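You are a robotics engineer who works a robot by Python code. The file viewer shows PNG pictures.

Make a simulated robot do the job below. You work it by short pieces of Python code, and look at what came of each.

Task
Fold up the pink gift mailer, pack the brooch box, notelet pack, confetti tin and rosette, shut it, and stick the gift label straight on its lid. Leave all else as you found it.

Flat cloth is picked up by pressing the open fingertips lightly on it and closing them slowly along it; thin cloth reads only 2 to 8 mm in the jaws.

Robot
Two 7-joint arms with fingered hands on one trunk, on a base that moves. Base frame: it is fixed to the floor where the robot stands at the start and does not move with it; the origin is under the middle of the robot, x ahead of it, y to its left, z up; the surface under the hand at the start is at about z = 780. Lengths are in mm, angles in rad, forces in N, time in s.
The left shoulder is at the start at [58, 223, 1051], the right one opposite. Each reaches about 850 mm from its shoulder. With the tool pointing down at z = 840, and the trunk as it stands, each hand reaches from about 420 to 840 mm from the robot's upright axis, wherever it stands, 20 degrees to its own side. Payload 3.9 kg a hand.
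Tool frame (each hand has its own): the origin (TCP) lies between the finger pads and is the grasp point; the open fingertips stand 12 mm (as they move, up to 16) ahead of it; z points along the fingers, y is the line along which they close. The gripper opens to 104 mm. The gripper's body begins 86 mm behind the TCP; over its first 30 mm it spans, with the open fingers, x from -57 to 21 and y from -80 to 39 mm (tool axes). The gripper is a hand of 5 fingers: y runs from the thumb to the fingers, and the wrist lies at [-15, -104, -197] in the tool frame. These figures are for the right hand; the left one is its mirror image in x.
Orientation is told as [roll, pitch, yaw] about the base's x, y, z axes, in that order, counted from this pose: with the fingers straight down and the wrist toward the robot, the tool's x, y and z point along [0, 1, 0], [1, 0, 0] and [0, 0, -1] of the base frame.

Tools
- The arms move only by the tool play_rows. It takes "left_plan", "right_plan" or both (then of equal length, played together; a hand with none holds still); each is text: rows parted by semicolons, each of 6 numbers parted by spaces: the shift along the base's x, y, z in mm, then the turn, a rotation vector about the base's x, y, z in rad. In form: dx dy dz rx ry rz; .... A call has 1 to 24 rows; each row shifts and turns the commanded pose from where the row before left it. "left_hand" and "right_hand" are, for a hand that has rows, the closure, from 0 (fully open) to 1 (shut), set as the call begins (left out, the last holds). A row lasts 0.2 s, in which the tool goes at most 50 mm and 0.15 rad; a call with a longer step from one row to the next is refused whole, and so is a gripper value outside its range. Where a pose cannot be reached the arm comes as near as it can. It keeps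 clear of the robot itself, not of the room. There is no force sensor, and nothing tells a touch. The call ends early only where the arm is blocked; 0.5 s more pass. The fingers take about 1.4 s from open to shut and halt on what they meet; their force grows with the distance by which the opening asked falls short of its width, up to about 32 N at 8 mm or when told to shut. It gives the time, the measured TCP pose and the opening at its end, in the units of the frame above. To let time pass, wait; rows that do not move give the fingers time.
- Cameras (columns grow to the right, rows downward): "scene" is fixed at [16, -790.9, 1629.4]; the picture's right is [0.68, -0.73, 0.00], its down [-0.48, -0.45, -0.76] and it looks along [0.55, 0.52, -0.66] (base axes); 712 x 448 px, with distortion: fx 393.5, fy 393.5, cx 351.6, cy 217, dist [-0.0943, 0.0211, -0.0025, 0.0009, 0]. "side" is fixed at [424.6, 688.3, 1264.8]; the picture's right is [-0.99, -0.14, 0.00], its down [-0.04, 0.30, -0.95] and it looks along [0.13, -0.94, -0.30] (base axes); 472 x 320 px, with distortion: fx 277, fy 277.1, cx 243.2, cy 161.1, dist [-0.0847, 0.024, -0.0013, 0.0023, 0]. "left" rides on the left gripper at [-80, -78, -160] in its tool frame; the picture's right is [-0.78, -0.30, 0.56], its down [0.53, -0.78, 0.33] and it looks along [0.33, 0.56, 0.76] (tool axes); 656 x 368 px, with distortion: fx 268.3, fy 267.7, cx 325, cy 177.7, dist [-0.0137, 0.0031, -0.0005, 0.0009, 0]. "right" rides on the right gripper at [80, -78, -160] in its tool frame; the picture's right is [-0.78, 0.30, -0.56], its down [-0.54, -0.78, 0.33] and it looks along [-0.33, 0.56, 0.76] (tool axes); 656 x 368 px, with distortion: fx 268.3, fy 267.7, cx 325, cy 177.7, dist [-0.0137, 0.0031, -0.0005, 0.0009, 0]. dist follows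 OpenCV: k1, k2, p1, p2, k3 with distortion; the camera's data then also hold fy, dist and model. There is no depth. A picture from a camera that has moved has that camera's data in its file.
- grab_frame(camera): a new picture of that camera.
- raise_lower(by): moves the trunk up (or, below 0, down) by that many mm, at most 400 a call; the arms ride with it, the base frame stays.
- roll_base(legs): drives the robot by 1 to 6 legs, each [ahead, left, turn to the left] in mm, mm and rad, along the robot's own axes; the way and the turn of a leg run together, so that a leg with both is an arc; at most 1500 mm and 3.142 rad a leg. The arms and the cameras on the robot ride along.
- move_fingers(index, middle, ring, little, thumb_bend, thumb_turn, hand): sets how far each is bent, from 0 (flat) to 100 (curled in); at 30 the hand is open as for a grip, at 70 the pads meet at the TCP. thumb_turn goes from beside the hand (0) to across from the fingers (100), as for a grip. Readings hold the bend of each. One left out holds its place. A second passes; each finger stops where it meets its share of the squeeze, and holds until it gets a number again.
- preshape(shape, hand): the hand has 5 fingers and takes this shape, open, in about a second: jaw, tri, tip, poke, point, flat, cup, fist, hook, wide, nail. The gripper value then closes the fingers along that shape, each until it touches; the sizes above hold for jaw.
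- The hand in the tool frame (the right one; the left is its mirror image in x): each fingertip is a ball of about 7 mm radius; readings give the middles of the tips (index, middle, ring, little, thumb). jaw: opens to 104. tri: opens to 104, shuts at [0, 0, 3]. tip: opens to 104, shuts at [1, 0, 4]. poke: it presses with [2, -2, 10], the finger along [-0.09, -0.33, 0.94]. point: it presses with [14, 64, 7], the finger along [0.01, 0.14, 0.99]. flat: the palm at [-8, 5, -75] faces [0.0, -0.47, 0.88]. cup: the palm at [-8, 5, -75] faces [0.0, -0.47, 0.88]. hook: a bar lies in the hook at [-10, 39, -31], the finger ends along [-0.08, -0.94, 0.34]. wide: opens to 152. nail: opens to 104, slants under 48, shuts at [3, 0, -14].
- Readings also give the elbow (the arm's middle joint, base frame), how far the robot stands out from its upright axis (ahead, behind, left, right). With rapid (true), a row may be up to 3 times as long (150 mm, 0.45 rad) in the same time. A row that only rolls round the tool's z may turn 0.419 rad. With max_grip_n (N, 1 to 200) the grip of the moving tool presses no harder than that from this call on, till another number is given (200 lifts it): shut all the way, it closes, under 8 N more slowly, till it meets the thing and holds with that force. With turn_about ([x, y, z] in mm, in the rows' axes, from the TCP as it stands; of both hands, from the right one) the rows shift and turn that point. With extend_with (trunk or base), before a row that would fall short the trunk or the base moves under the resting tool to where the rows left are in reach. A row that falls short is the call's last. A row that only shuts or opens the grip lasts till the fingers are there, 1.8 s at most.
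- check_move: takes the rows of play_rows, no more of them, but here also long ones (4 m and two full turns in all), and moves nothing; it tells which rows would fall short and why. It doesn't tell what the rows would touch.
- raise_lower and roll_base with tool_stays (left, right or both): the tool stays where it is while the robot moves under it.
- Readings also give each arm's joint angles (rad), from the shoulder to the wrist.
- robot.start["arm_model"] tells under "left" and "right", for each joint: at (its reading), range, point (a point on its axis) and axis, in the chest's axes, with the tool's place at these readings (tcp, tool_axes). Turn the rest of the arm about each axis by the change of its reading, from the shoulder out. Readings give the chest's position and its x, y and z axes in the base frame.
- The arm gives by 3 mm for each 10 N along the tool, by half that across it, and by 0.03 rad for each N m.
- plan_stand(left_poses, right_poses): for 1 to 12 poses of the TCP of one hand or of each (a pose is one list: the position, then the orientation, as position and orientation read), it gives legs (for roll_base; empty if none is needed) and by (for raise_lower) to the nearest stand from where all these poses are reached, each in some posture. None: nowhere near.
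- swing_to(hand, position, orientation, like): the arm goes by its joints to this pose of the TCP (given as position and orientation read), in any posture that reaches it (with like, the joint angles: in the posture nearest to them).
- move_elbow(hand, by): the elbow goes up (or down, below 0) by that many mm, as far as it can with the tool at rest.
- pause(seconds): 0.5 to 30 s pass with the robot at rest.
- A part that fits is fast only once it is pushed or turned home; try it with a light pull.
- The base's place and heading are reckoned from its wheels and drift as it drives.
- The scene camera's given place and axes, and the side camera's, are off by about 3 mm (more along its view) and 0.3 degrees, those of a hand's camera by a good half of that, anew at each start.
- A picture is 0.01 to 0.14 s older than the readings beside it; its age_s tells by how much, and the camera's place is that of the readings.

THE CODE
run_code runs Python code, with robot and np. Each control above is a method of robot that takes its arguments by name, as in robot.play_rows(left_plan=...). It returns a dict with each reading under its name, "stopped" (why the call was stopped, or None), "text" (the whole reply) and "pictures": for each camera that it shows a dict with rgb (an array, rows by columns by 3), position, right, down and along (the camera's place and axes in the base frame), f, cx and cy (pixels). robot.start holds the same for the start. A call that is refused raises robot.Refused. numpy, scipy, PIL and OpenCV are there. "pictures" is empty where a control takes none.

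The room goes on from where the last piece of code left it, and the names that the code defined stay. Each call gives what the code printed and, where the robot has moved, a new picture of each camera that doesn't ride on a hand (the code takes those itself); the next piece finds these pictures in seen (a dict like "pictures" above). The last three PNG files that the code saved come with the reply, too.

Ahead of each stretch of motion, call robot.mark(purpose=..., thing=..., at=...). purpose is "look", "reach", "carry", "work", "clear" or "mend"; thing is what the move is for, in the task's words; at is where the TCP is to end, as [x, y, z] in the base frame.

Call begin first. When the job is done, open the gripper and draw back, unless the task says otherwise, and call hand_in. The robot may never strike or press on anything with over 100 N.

Request:
begin()

```text
The code runs in /workdir/runs/start0.
clock: 0.0
left_position: [495.7, -15.2, 1035.7]
left_orientation: [0.001, 0.001, 0.001]
left_finger_gap: 103.4
left_shape: jaw
left_bend: [30.0, 30.0, 30.0, 30.0, 30.0, 97.0]
left_fingertips: [[-5.7, 57.3, 2.4], [10.4, 59.8, 4.4], [27.9, 60.4, -0.1], [42.6, 56.1, -19.1], [0.4, -59.6, 1.6]]
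left_joint angles: [1.792, 0.173, -1.033, 1.735, 1.004, -2.011, 1.269]
left_elbow: [381.9, 264.6, 1081.6]
right_position: [392.9, -437.3, 969.5]
right_orientation: [0.002, 0.001, 0.002]
right_finger_gap: 103.4
right_shape: jaw
right_bend: [30.0, 30.0, 30.0, 30.0, 30.0, 97.0]
right_fingertips: [[5.9, 58.2, 3.0], [-10.8, 58.8, 4.0], [-27.8, 58.5, -0.2], [-43.3, 56.4, -18.6], [0.5, -59.5, 2.4]]
right_joint angles: [0.426, 1.164, 0.511, 2.121, 1.29, -1.838, 0.332]
right_elbow: [106.3, -528.8, 936.7]
trunk travel left (down, up): [-175.0, 216.0]
robot x, y, heading: [-5.9, -0.9, 0.0]
stands out: [572.0, 424.0, 326.0, 602.0]
chest position: [17.9, -1.8, 1056.4]
chest axes: [[0.9858, 0.0003, -0.1679], [0.0, 1.0, 0.002], [0.1679, -0.002, 0.9858]]
at 0 s; pictures: scene, side
```

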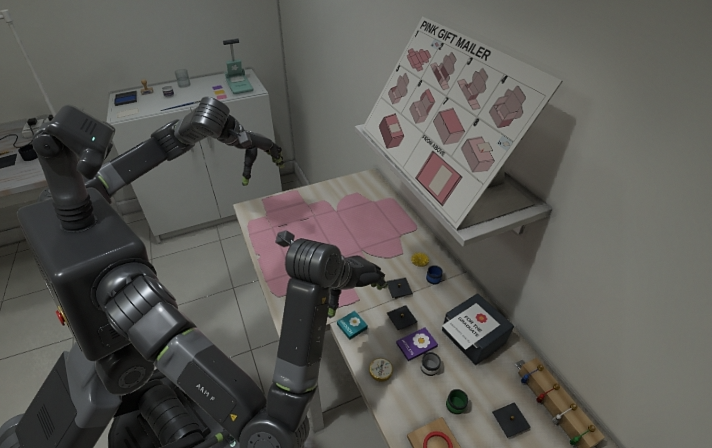

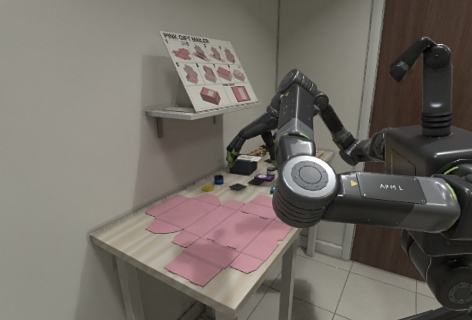

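```python
from PIL import Image
import cv2, json
print(robot.start.keys())
print(robot.start['arm_model'])
P={}
for c in ['scene','side','left','right']:
    r=robot.grab_frame(camera=c)
    P[c]=r['pictures'][c]
    print(c,{k:v for k,v in P[c].items() if k!='rgb'})
def save(name,rgb,box=None,s=2):
    im=Image.fromarray(rgb)
    if box: im=im.crop(box)
    im=im.resize((int(im.width*s),int(im.height*s)),Image.LANCZOS)
    im.save(name)
save('l.png',P['left']['rgb'],s=2)
save('r.png',P['right']['rgb'],s=2)
save('b.png',P['scene']['rgb'],(340,0,580,240),5)
```

```text
dict_keys(['stopped', 'text', 'clock', 'left_position', 'left_orientation', 'left_finger_gap', 'left_shape', 'left_bend', 'left_fingertips', 'left_joint angles', 'left_elbow', 'right_position', 'right_orientation', 'right_finger_gap', 'right_shape', 'right_bend', 'right_fingertips', 'right_joint angles', 'right_elbow', 'trunk travel left (down, up)', 'robot x, y, heading', 'stands out', 'chest position', 'chest axes', 'pictures', 'arm_model'])
{'left': {'at': [1.79298, 0.17331, -1.03411, 1.73433, 1.00356, -2.01097, 1.26903], 'range': [[-1.15192, 2.96706], [-0.40143, 2.56563], [-2.56563, 2.56563], [0.03491, 2.51327], [-2.86234, 2.86234], [-2.00713, 2.00713], [-3.00197, 3.00197]], 'point': [[38.5, 155.7, 0.1], [38.5, 225.2, 0.0], [132.9, 242.1, 21.4], [353.8, 264.8, 82.1], [360.7, 182.0, 135.6], [334.8, 4.7, 236.5], [374.8, 4.6, 198.7]], 'axis': [[-0.0003, -1.0, 0.002], [-0.2217, 0.002, 0.9751], [-0.9606, -0.1726, -0.2181], [0.2764, -0.5054, -0.8175], [0.1259, 0.8623, -0.4905], [-0.6551, -0.299, -0.6939], [-0.7277, 0.0024, 0.6859]], 'slides': [False, False, False, False, False, False, False], 'tcp': [470.9, -10.9, 59.7], 'tool_axes': [[0.0004, 1.0, -0.0031], [0.9857, 0.0001, 0.1683], [0.1683, -0.0031, -0.9857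]]}, 'right': {'at': [0.42516, 1.16483, 0.51121, 2.1204, 1.2898, -1.83836, 0.33196], 'range': [[-1.15192, 2.96706], [-0.40143, 2.56563], [-2.56563, 2.56563], [0.03491, 2.51327], [-2.86234, 2.86234], [-2.00713, 2.00713], [-3.00197, 3.00197]], 'point': [[38.4, -151.4, 0.7], [38.3, -220.9, 0.9], [54.4, -311.3, -34.3], [103.9, -526.0, -100.9], [155.0, -513.0, -17.3], [244.1, -447.9, 156.2], [284.1, -448.0, 118.5]], 'axis': [[-0.0003, -1.0, 0.002], [-0.9104, -0.0005, -0.4138], [0.1631, -0.9195, -0.3577], [-0.7771, -0.3431, 0.5277], [0.4332, 0.3167, 0.8438], [0.2232, -0.9448, 0.24], [0.7276, -0.0023, -0.686]], 'slides': [False, False, False, False, False, False, False], 'tcp': [380.2, -433.5, -20.7], 'tool_axes': [[0.0003, 1.0, -0.003], [0.9857, 0.0002, 0.1683], [0.1683, -0.003, -0.9857]]}}
scene {'position': array([  16. , -790.9, 1629.4]), 'right': array([ 0.6826, -0.7308,  0.    ]), 'down': array([-0.4787, -0.4471, -0.7556]), 'along': array([ 0.5522,  0.5158, -0.655 ]), 'f': 393.5, 'cx': 351.6, 'cy': 217.0, 'fy': 393.5, 'dist': array([-0.0943,  0.0211, -0.0025,  0.0009,  0.    ]), 'model': 'radial', 'age_s': 0.016}
side {'position': array([ 424.6,  688.3, 1264.8]), 'right': array([-0.99 , -0.141,  0.   ]), 'down': array([-0.043 ,  0.3016, -0.9525]), 'along': array([ 0.1343, -0.9429, -0.3047]), 'f': 277.0, 'cx': 243.2, 'cy': 161.1, 'fy': 277.1, 'dist': array([-0.0847,  0.024 , -0.0013,  0.0023,  0.    ]), 'model': 'radial', 'age_s': 0.02}
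left {'position': array([ 418. ,  -95.9, 1196.8]), 'right': array([-0.2964, -0.7768, -0.5556]), 'down': array([-0.7783,  0.5336, -0.3308]), 'along': array([ 0.5536,  0.3344, -0.7628]), 'f': 268.3, 'cx': 325.0, 'cy': 177.7, 'fy': 267.7, 'dist': array([-0.0137,  0.0031, -0.0005,  0.0009,  0.    ]), 'model': 'radial', 'age_s': 0.019}
right {'position': array([ 315.5, -358.2, 1130.2]), 'right': array([ 0.2978, -0.776 ,  0.556 ]), 'down': array([-0.7766, -0.5356, -0.3316]), 'along': array([ 0.5551, -0.333 , -0.7622]), 'f': 268.3, 'cx': 325.0, 'cy': 177.7, 'fy': 267.7, 'dist': array([-0.0137,  0.0031, -0.0005,  0.0009,  0.    ]), 'model': 'radial', 'age_s': 0.014}
at 0 s; pictures: l.png, r.png, b.png
```

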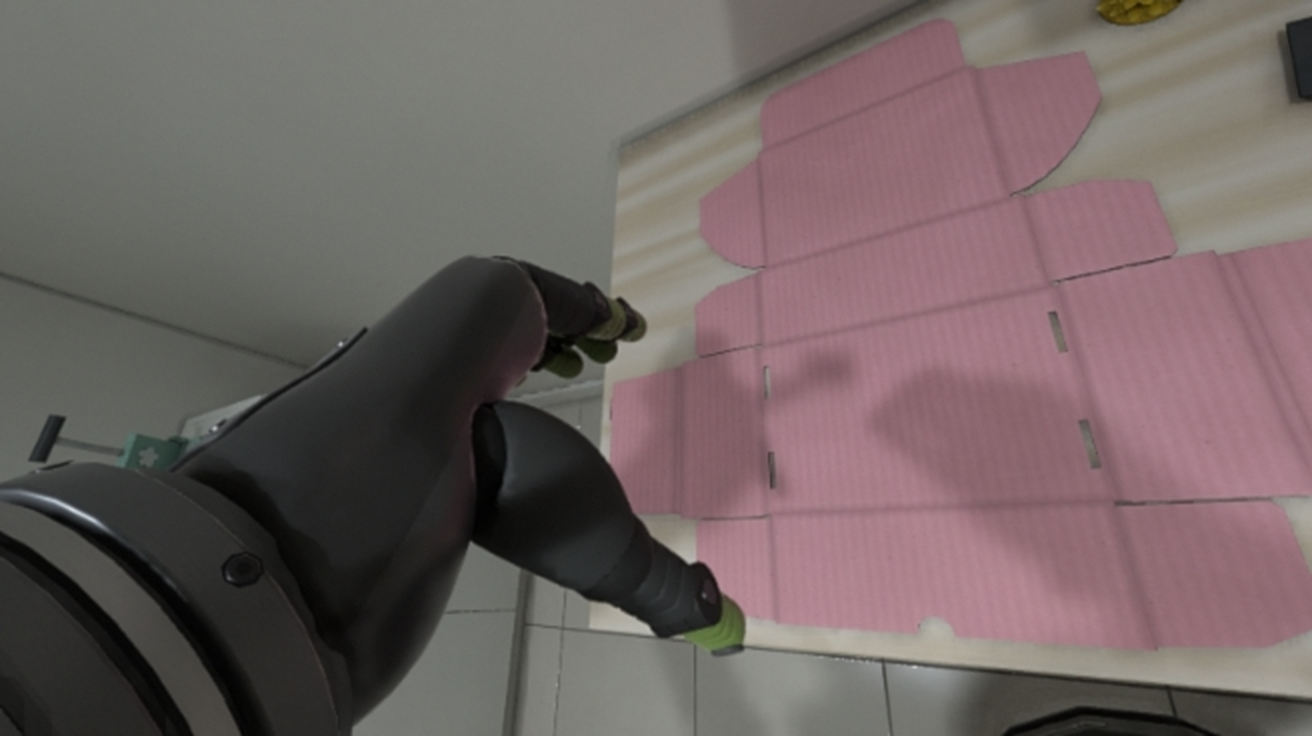

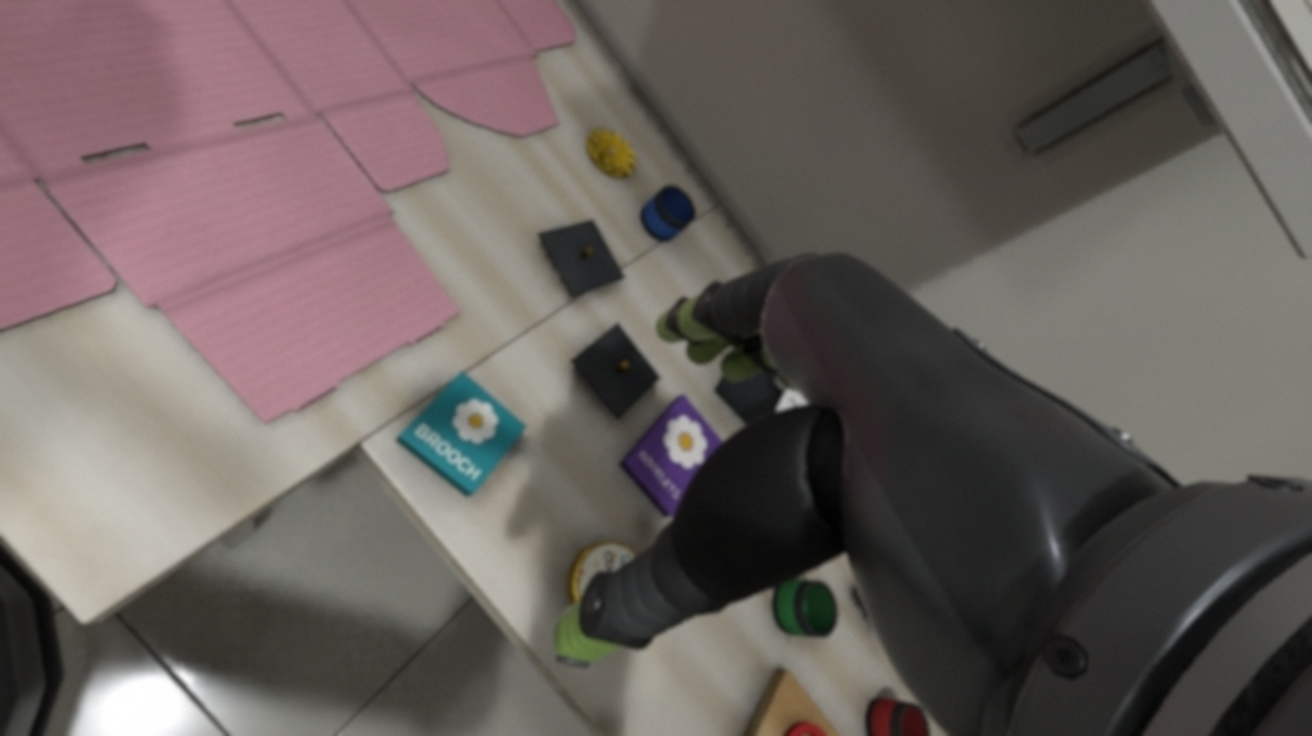

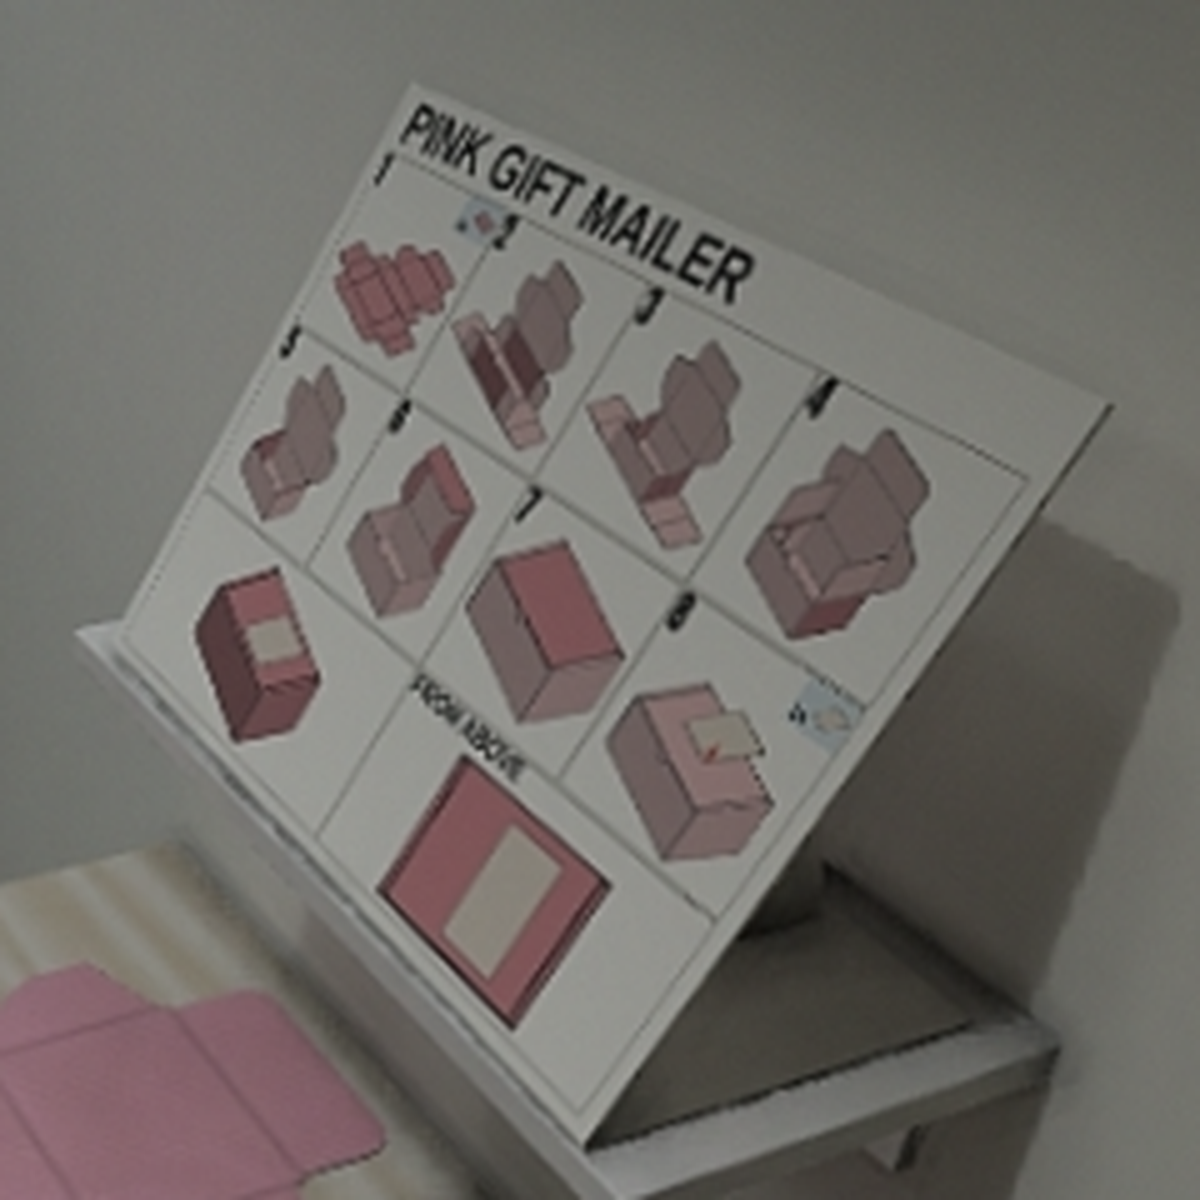

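```python
def K(p): return np.array([[p['f'],0,p['cx']],[0,p.get('fy',p['f']),p['cy']],[0,0,1.]])
def Rm(p):
    R=np.array([p['right'],p['down'],p['along']],float)
    u,s,vt=np.linalg.svd(R); return u@vt
def proj(p,X):
    X=np.atleast_2d(np.array(X,float))
    Xc=(X-p['position'])@Rm(p).T
    x=Xc[:,0]/Xc[:,2]; y=Xc[:,1]/Xc[:,2]
    k1,k2,p1,p2,k3=p['dist']; r2=x*x+y*y
    rad=1+k1*r2+k2*r2**2+k3*r2**3
    xd=x*rad+2*p1*x*y+p2*(r2+2*x*x); yd=y*rad+p1*(r2+2*y*y)+2*p2*x*y
    uv=np.stack([p['f']*xd+p['cx'],p['fy']*yd+p['cy']],1)
    uv[Xc[:,2]<=1]=-1e4
    return uv
def ray(p,u,v):
    n=cv2.undistortPointsIter(np.array([[[u,v]]],float),K(p),np.array(p['dist'],float),None,None,(3,100,1e-9))[0,0]
    d=Rm(p).T@np.array([n[0],n[1],1]); return d/np.linalg.norm(d)
def unp(p,u,v,z=780):
    d=ray(p,u,v); t=(z-p['position'][2])/d[2]; return p['position']+t*d
def tri(obs):
    A=np.zeros((3,3));b=np.zeros(3)
    for p,u,v in obs:
        d=ray(p,u,v);M=np.eye(3)-np.outer(d,d);A+=M;b+=M@p['position']
    X=np.linalg.solve(A,b)
    return X,[np.round(proj(p,X)[0]-[u,v],1) for p,u,v in obs]
from PIL import ImageDraw
def top(p,xr,yr,z=780,s=2,name=None,grid=50):
    # image: up = +x, left = +y
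    H=int((xr[1]-xr[0])*s);W=int((yr[1]-yr[0])*s)
    xs=xr[1]-np.arange(H)/s; ys=yr[1]-np.arange(W)/s
    X,Y=np.meshgrid(xs,ys,indexing='ij')
    uv=proj(p,np.stack([X.ravel(),Y.ravel(),np.full(X.size,z)],1)).astype(np.float32)
    out=cv2.remap(p['rgb'],uv[:,0].reshape(H,W),uv[:,1].reshape(H,W),cv2.INTER_CUBIC)
    im=Image.fromarray(out)
    if grid:
        d=ImageDraw.Draw(im,'RGBA')
        for x in range(int(np.ceil(xr[0]/grid))*grid,int(xr[1])+1,grid):
            d.line([(0,(xr[1]-x)*s),(W,(xr[1]-x)*s)],fill=(0,255,255,60)); d.text((2,(xr[1]-x)*s),str(x),fill=(255,255,0))
        for y in range(int(np.ceil(yr[0]/grid))*grid,int(yr[1])+1,grid):
            d.line([((yr[1]-y)*s,0),((yr[1]-y)*s,H)],fill=(0,255,255,60)); d.text(((yr[1]-y)*s+2,2),str(y),fill=(255,255,0))
    if name: im.save(name)
    return im
top(P['left'],(250,900),(-350,400),name='t1.png',s=1.7)
top(P['scene'],(250,900),(-900,400),name='t2.png',s=1.2)
top(P['right'],(250,900),(-700,100),name='t3.png',s=1.7)
```

```text
at 0 s; pictures: t1.png, t2.png, t3.png
```

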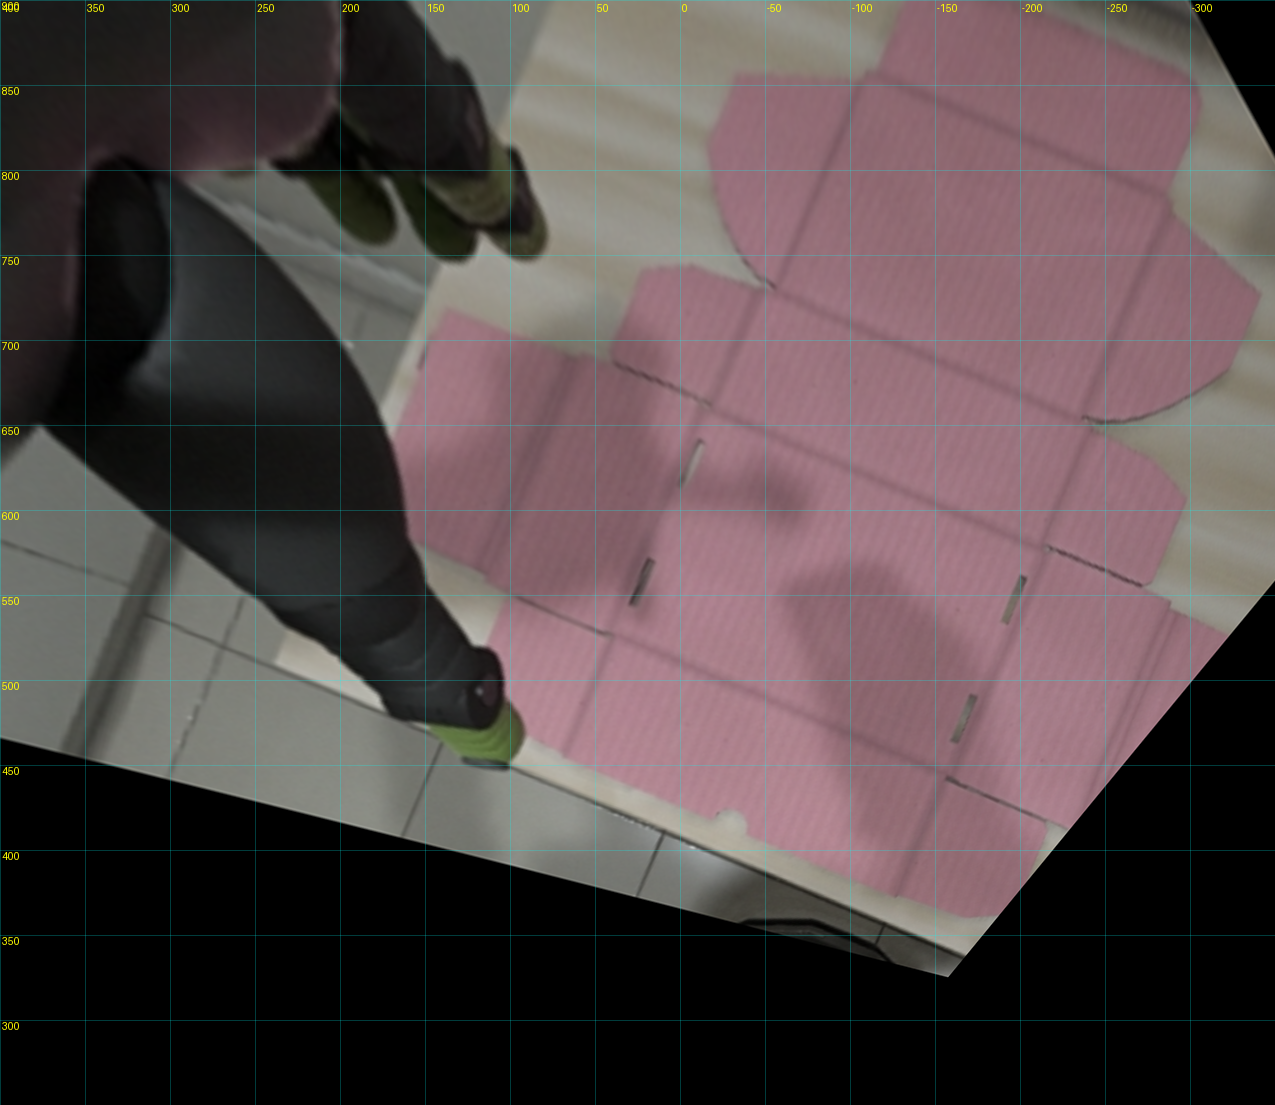

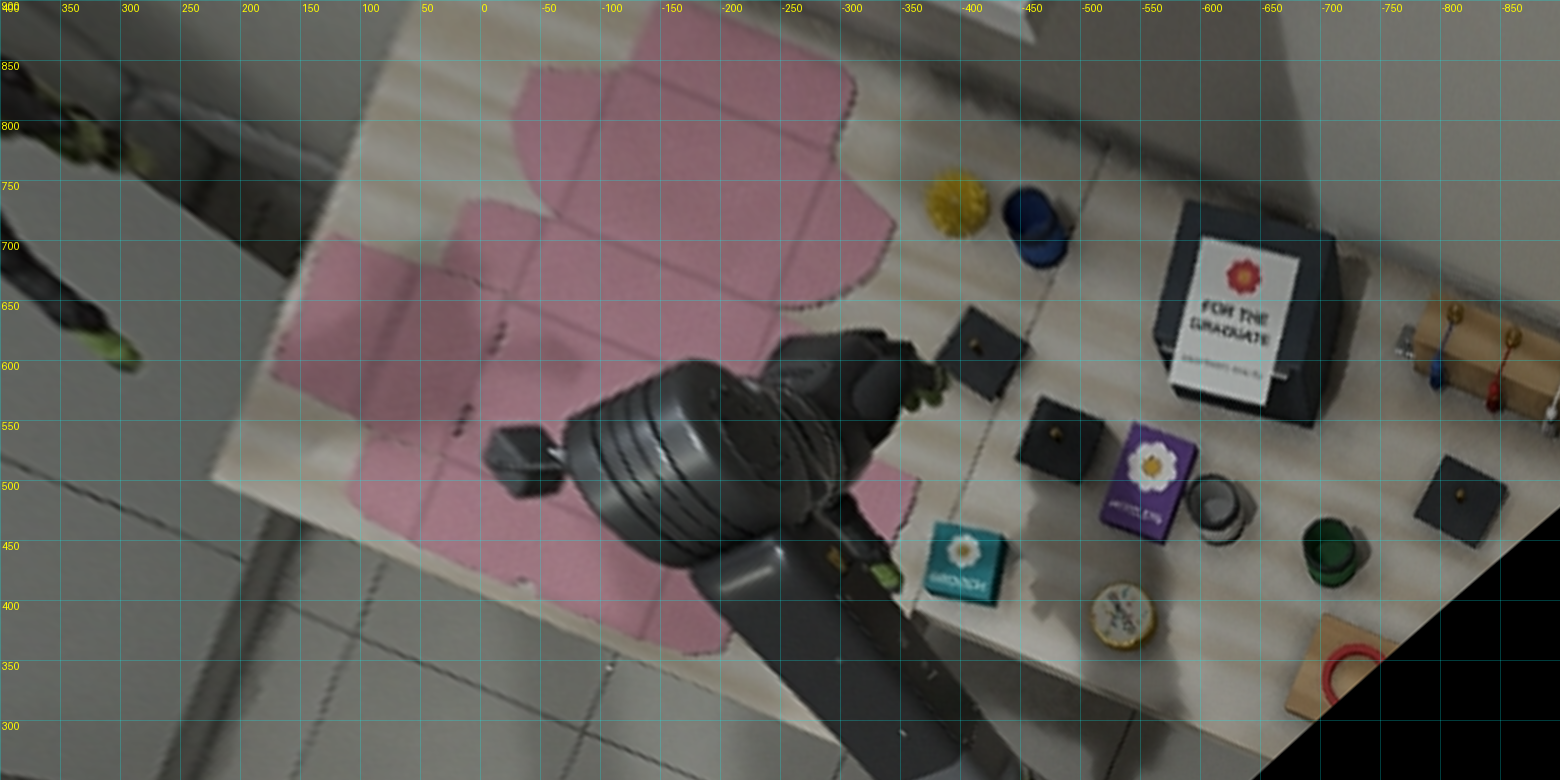

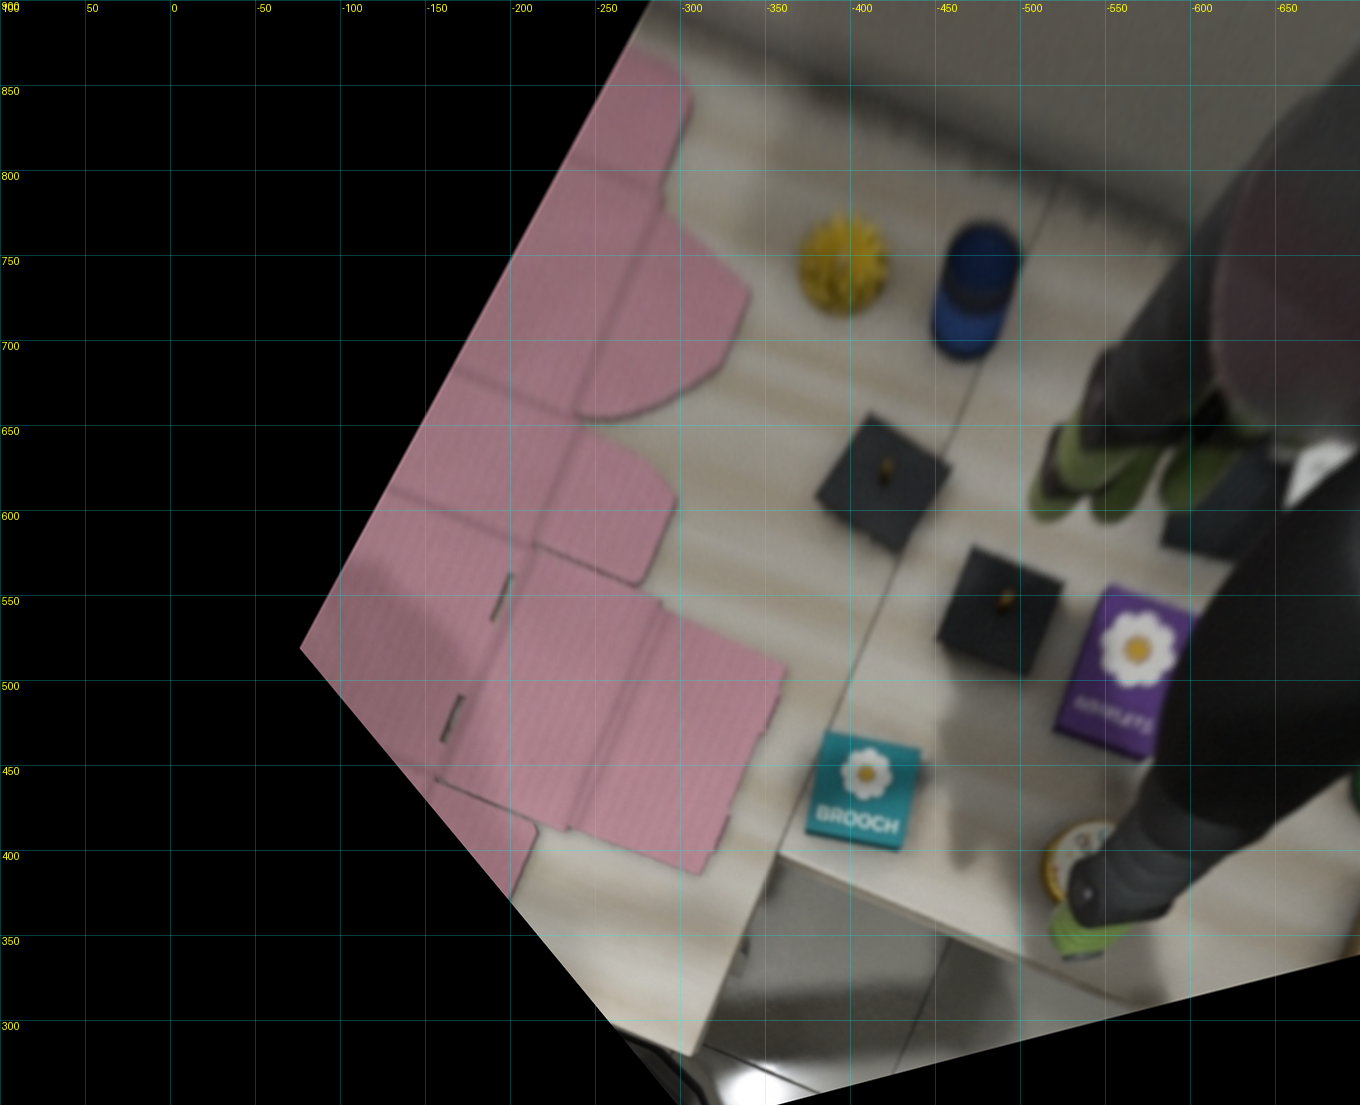

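```python
def avg(cam,n=8):
    fs=[robot.grab_frame(camera=cam)['pictures'][cam] for i in range(n)]
    p=dict(fs[-1]); p['rgb']=np.mean([f['rgb'].astype(float) for f in fs],0).round().astype(np.uint8); return p
for c in ['scene','side','left','right']: P[c]=avg(c,6)
src=np.float32([[340+413/5,83/5],[340+1112/5,405/5],[340+585/5,1145/5],[340+112/5,640/5]])
dst=np.float32([[0,0],[1500,0],[1500,1200],[0,1200]])
Hh=cv2.getPerspectiveTransform(src,dst)
o=cv2.warpPerspective(P['scene']['rgb'],Hh,(1500,1200),flags=cv2.INTER_LANCZOS4)
o=np.clip(o.astype(float)*1.6,0,255).astype(np.uint8)
Image.fromarray(o).save('b.png')
save('s.png',P['side']['rgb'],(80,20,340,320),4)
save('s2.png',np.clip(P['scene']['rgb']*1.4,0,255).astype(np.uint8),(320,230,620,448),5)
```

```text
at 0 s; pictures: b.png, s.png, s2.png
```

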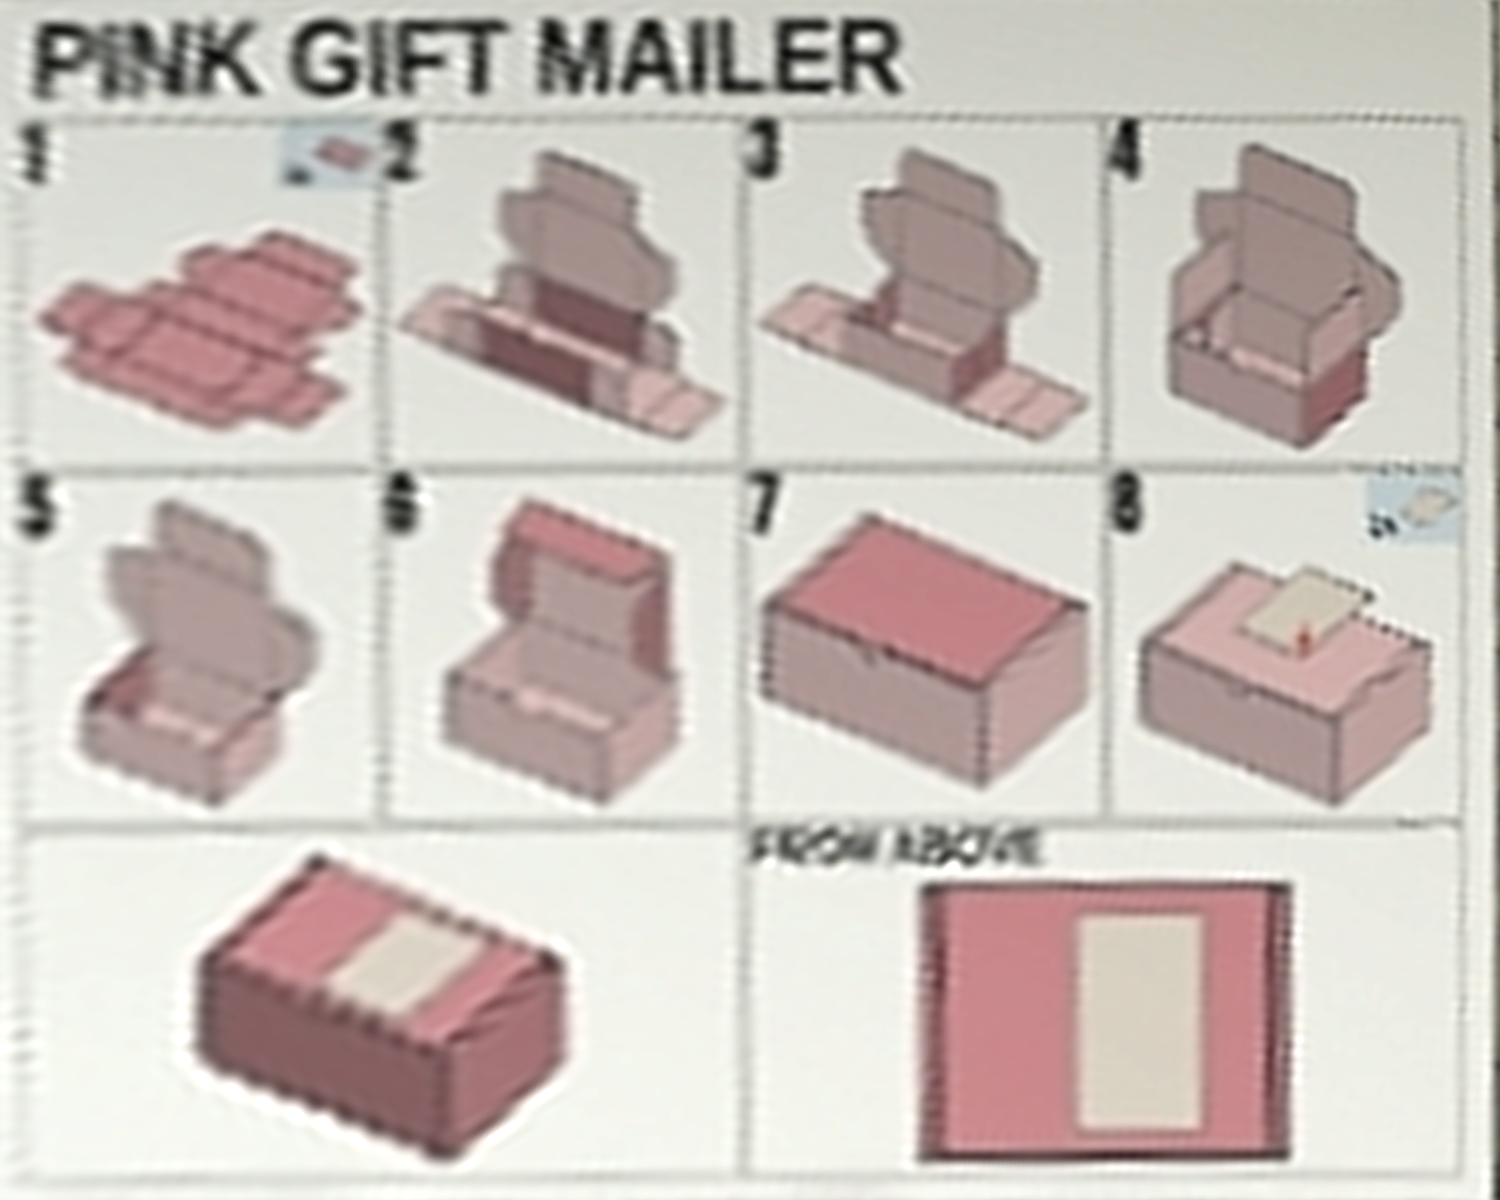

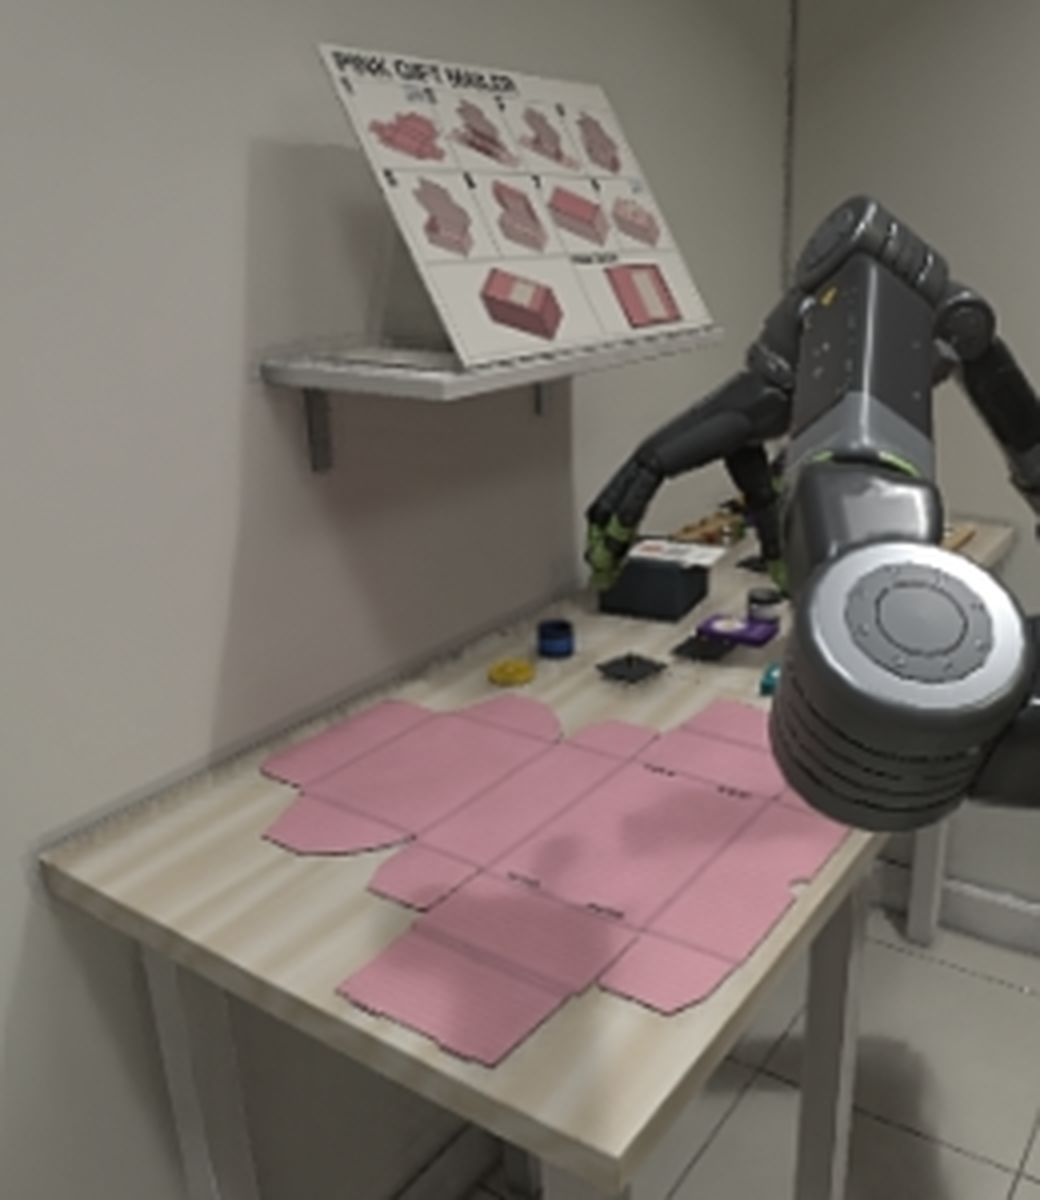

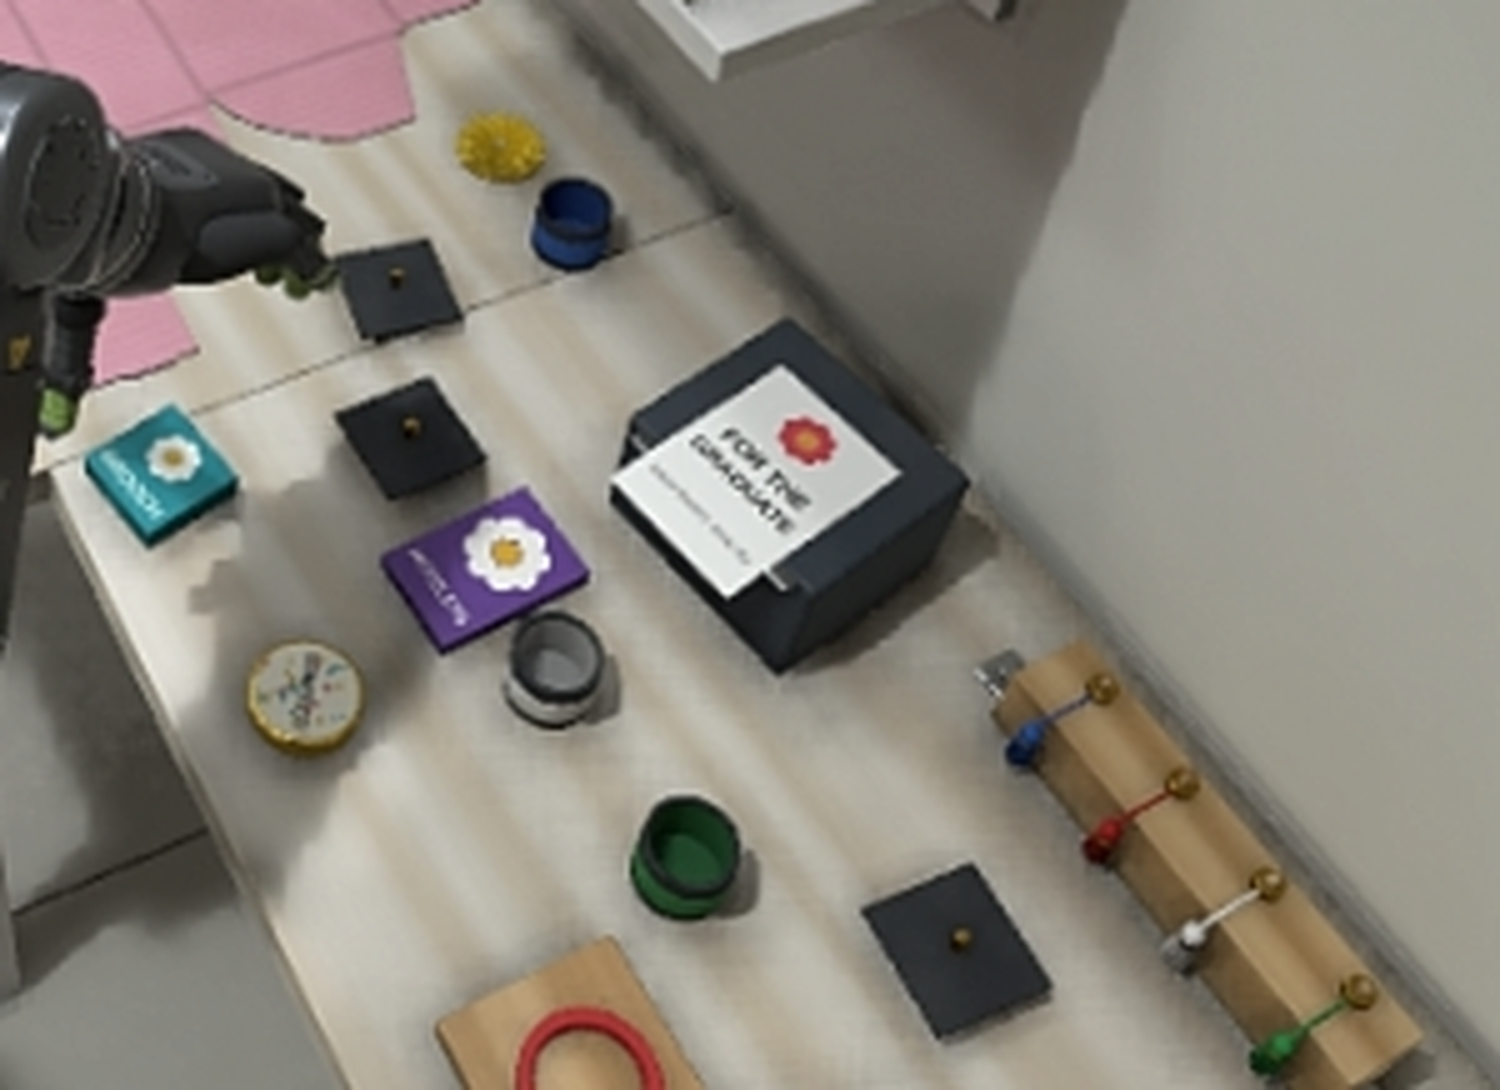

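```python
import time
def zoom(p,box,s,name,gain=1.0,pts=None,step=10):
    rgb=np.clip(p['rgb']*gain,0,255).astype(np.uint8)
    x0,y0,x1,y1=box
    im=Image.fromarray(rgb).crop(box).resize((int((x1-x0)*s),int((y1-y0)*s)),Image.BICUBIC)
    d=ImageDraw.Draw(im,'RGBA')
    if step:
        for x in range(int(np.ceil(x0/step))*step,x1,step):
            d.line([((x-x0+.5)*s,0),((x-x0+.5)*s,8)],fill=(255,255,0)); 
            if x%(2*step)==0: d.text(((x-x0+.5)*s+2,8),str(x),fill=(255,255,0))
        for y in range(int(np.ceil(y0/step))*step,y1,step):
            d.line([(0,(y-y0+.5)*s),(8,(y-y0+.5)*s)],fill=(255,255,0)); 
            if y%(2*step)==0: d.text((10,(y-y0+.5)*s-4),str(y),fill=(255,255,0))
    if pts is not None:
        for q in proj(p,pts):
            a,b=(q[0]-x0+.5)*s,(q[1]-y0+.5)*s
            d.ellipse([a-3,b-3,a+3,b+3],outline=(0,255,0))
    im.save(name); return im
zoom(P['left'],(290,0,656,368),4,'a.png',1.2)
zoom(P['right'],(0,0,380,330),4,'b.png',1.2)
zoom(P['side'],(80,180,320,320),7,'c.png',1.2)
```

```text
at 0 s; pictures: a.png, b.png, c.png
```

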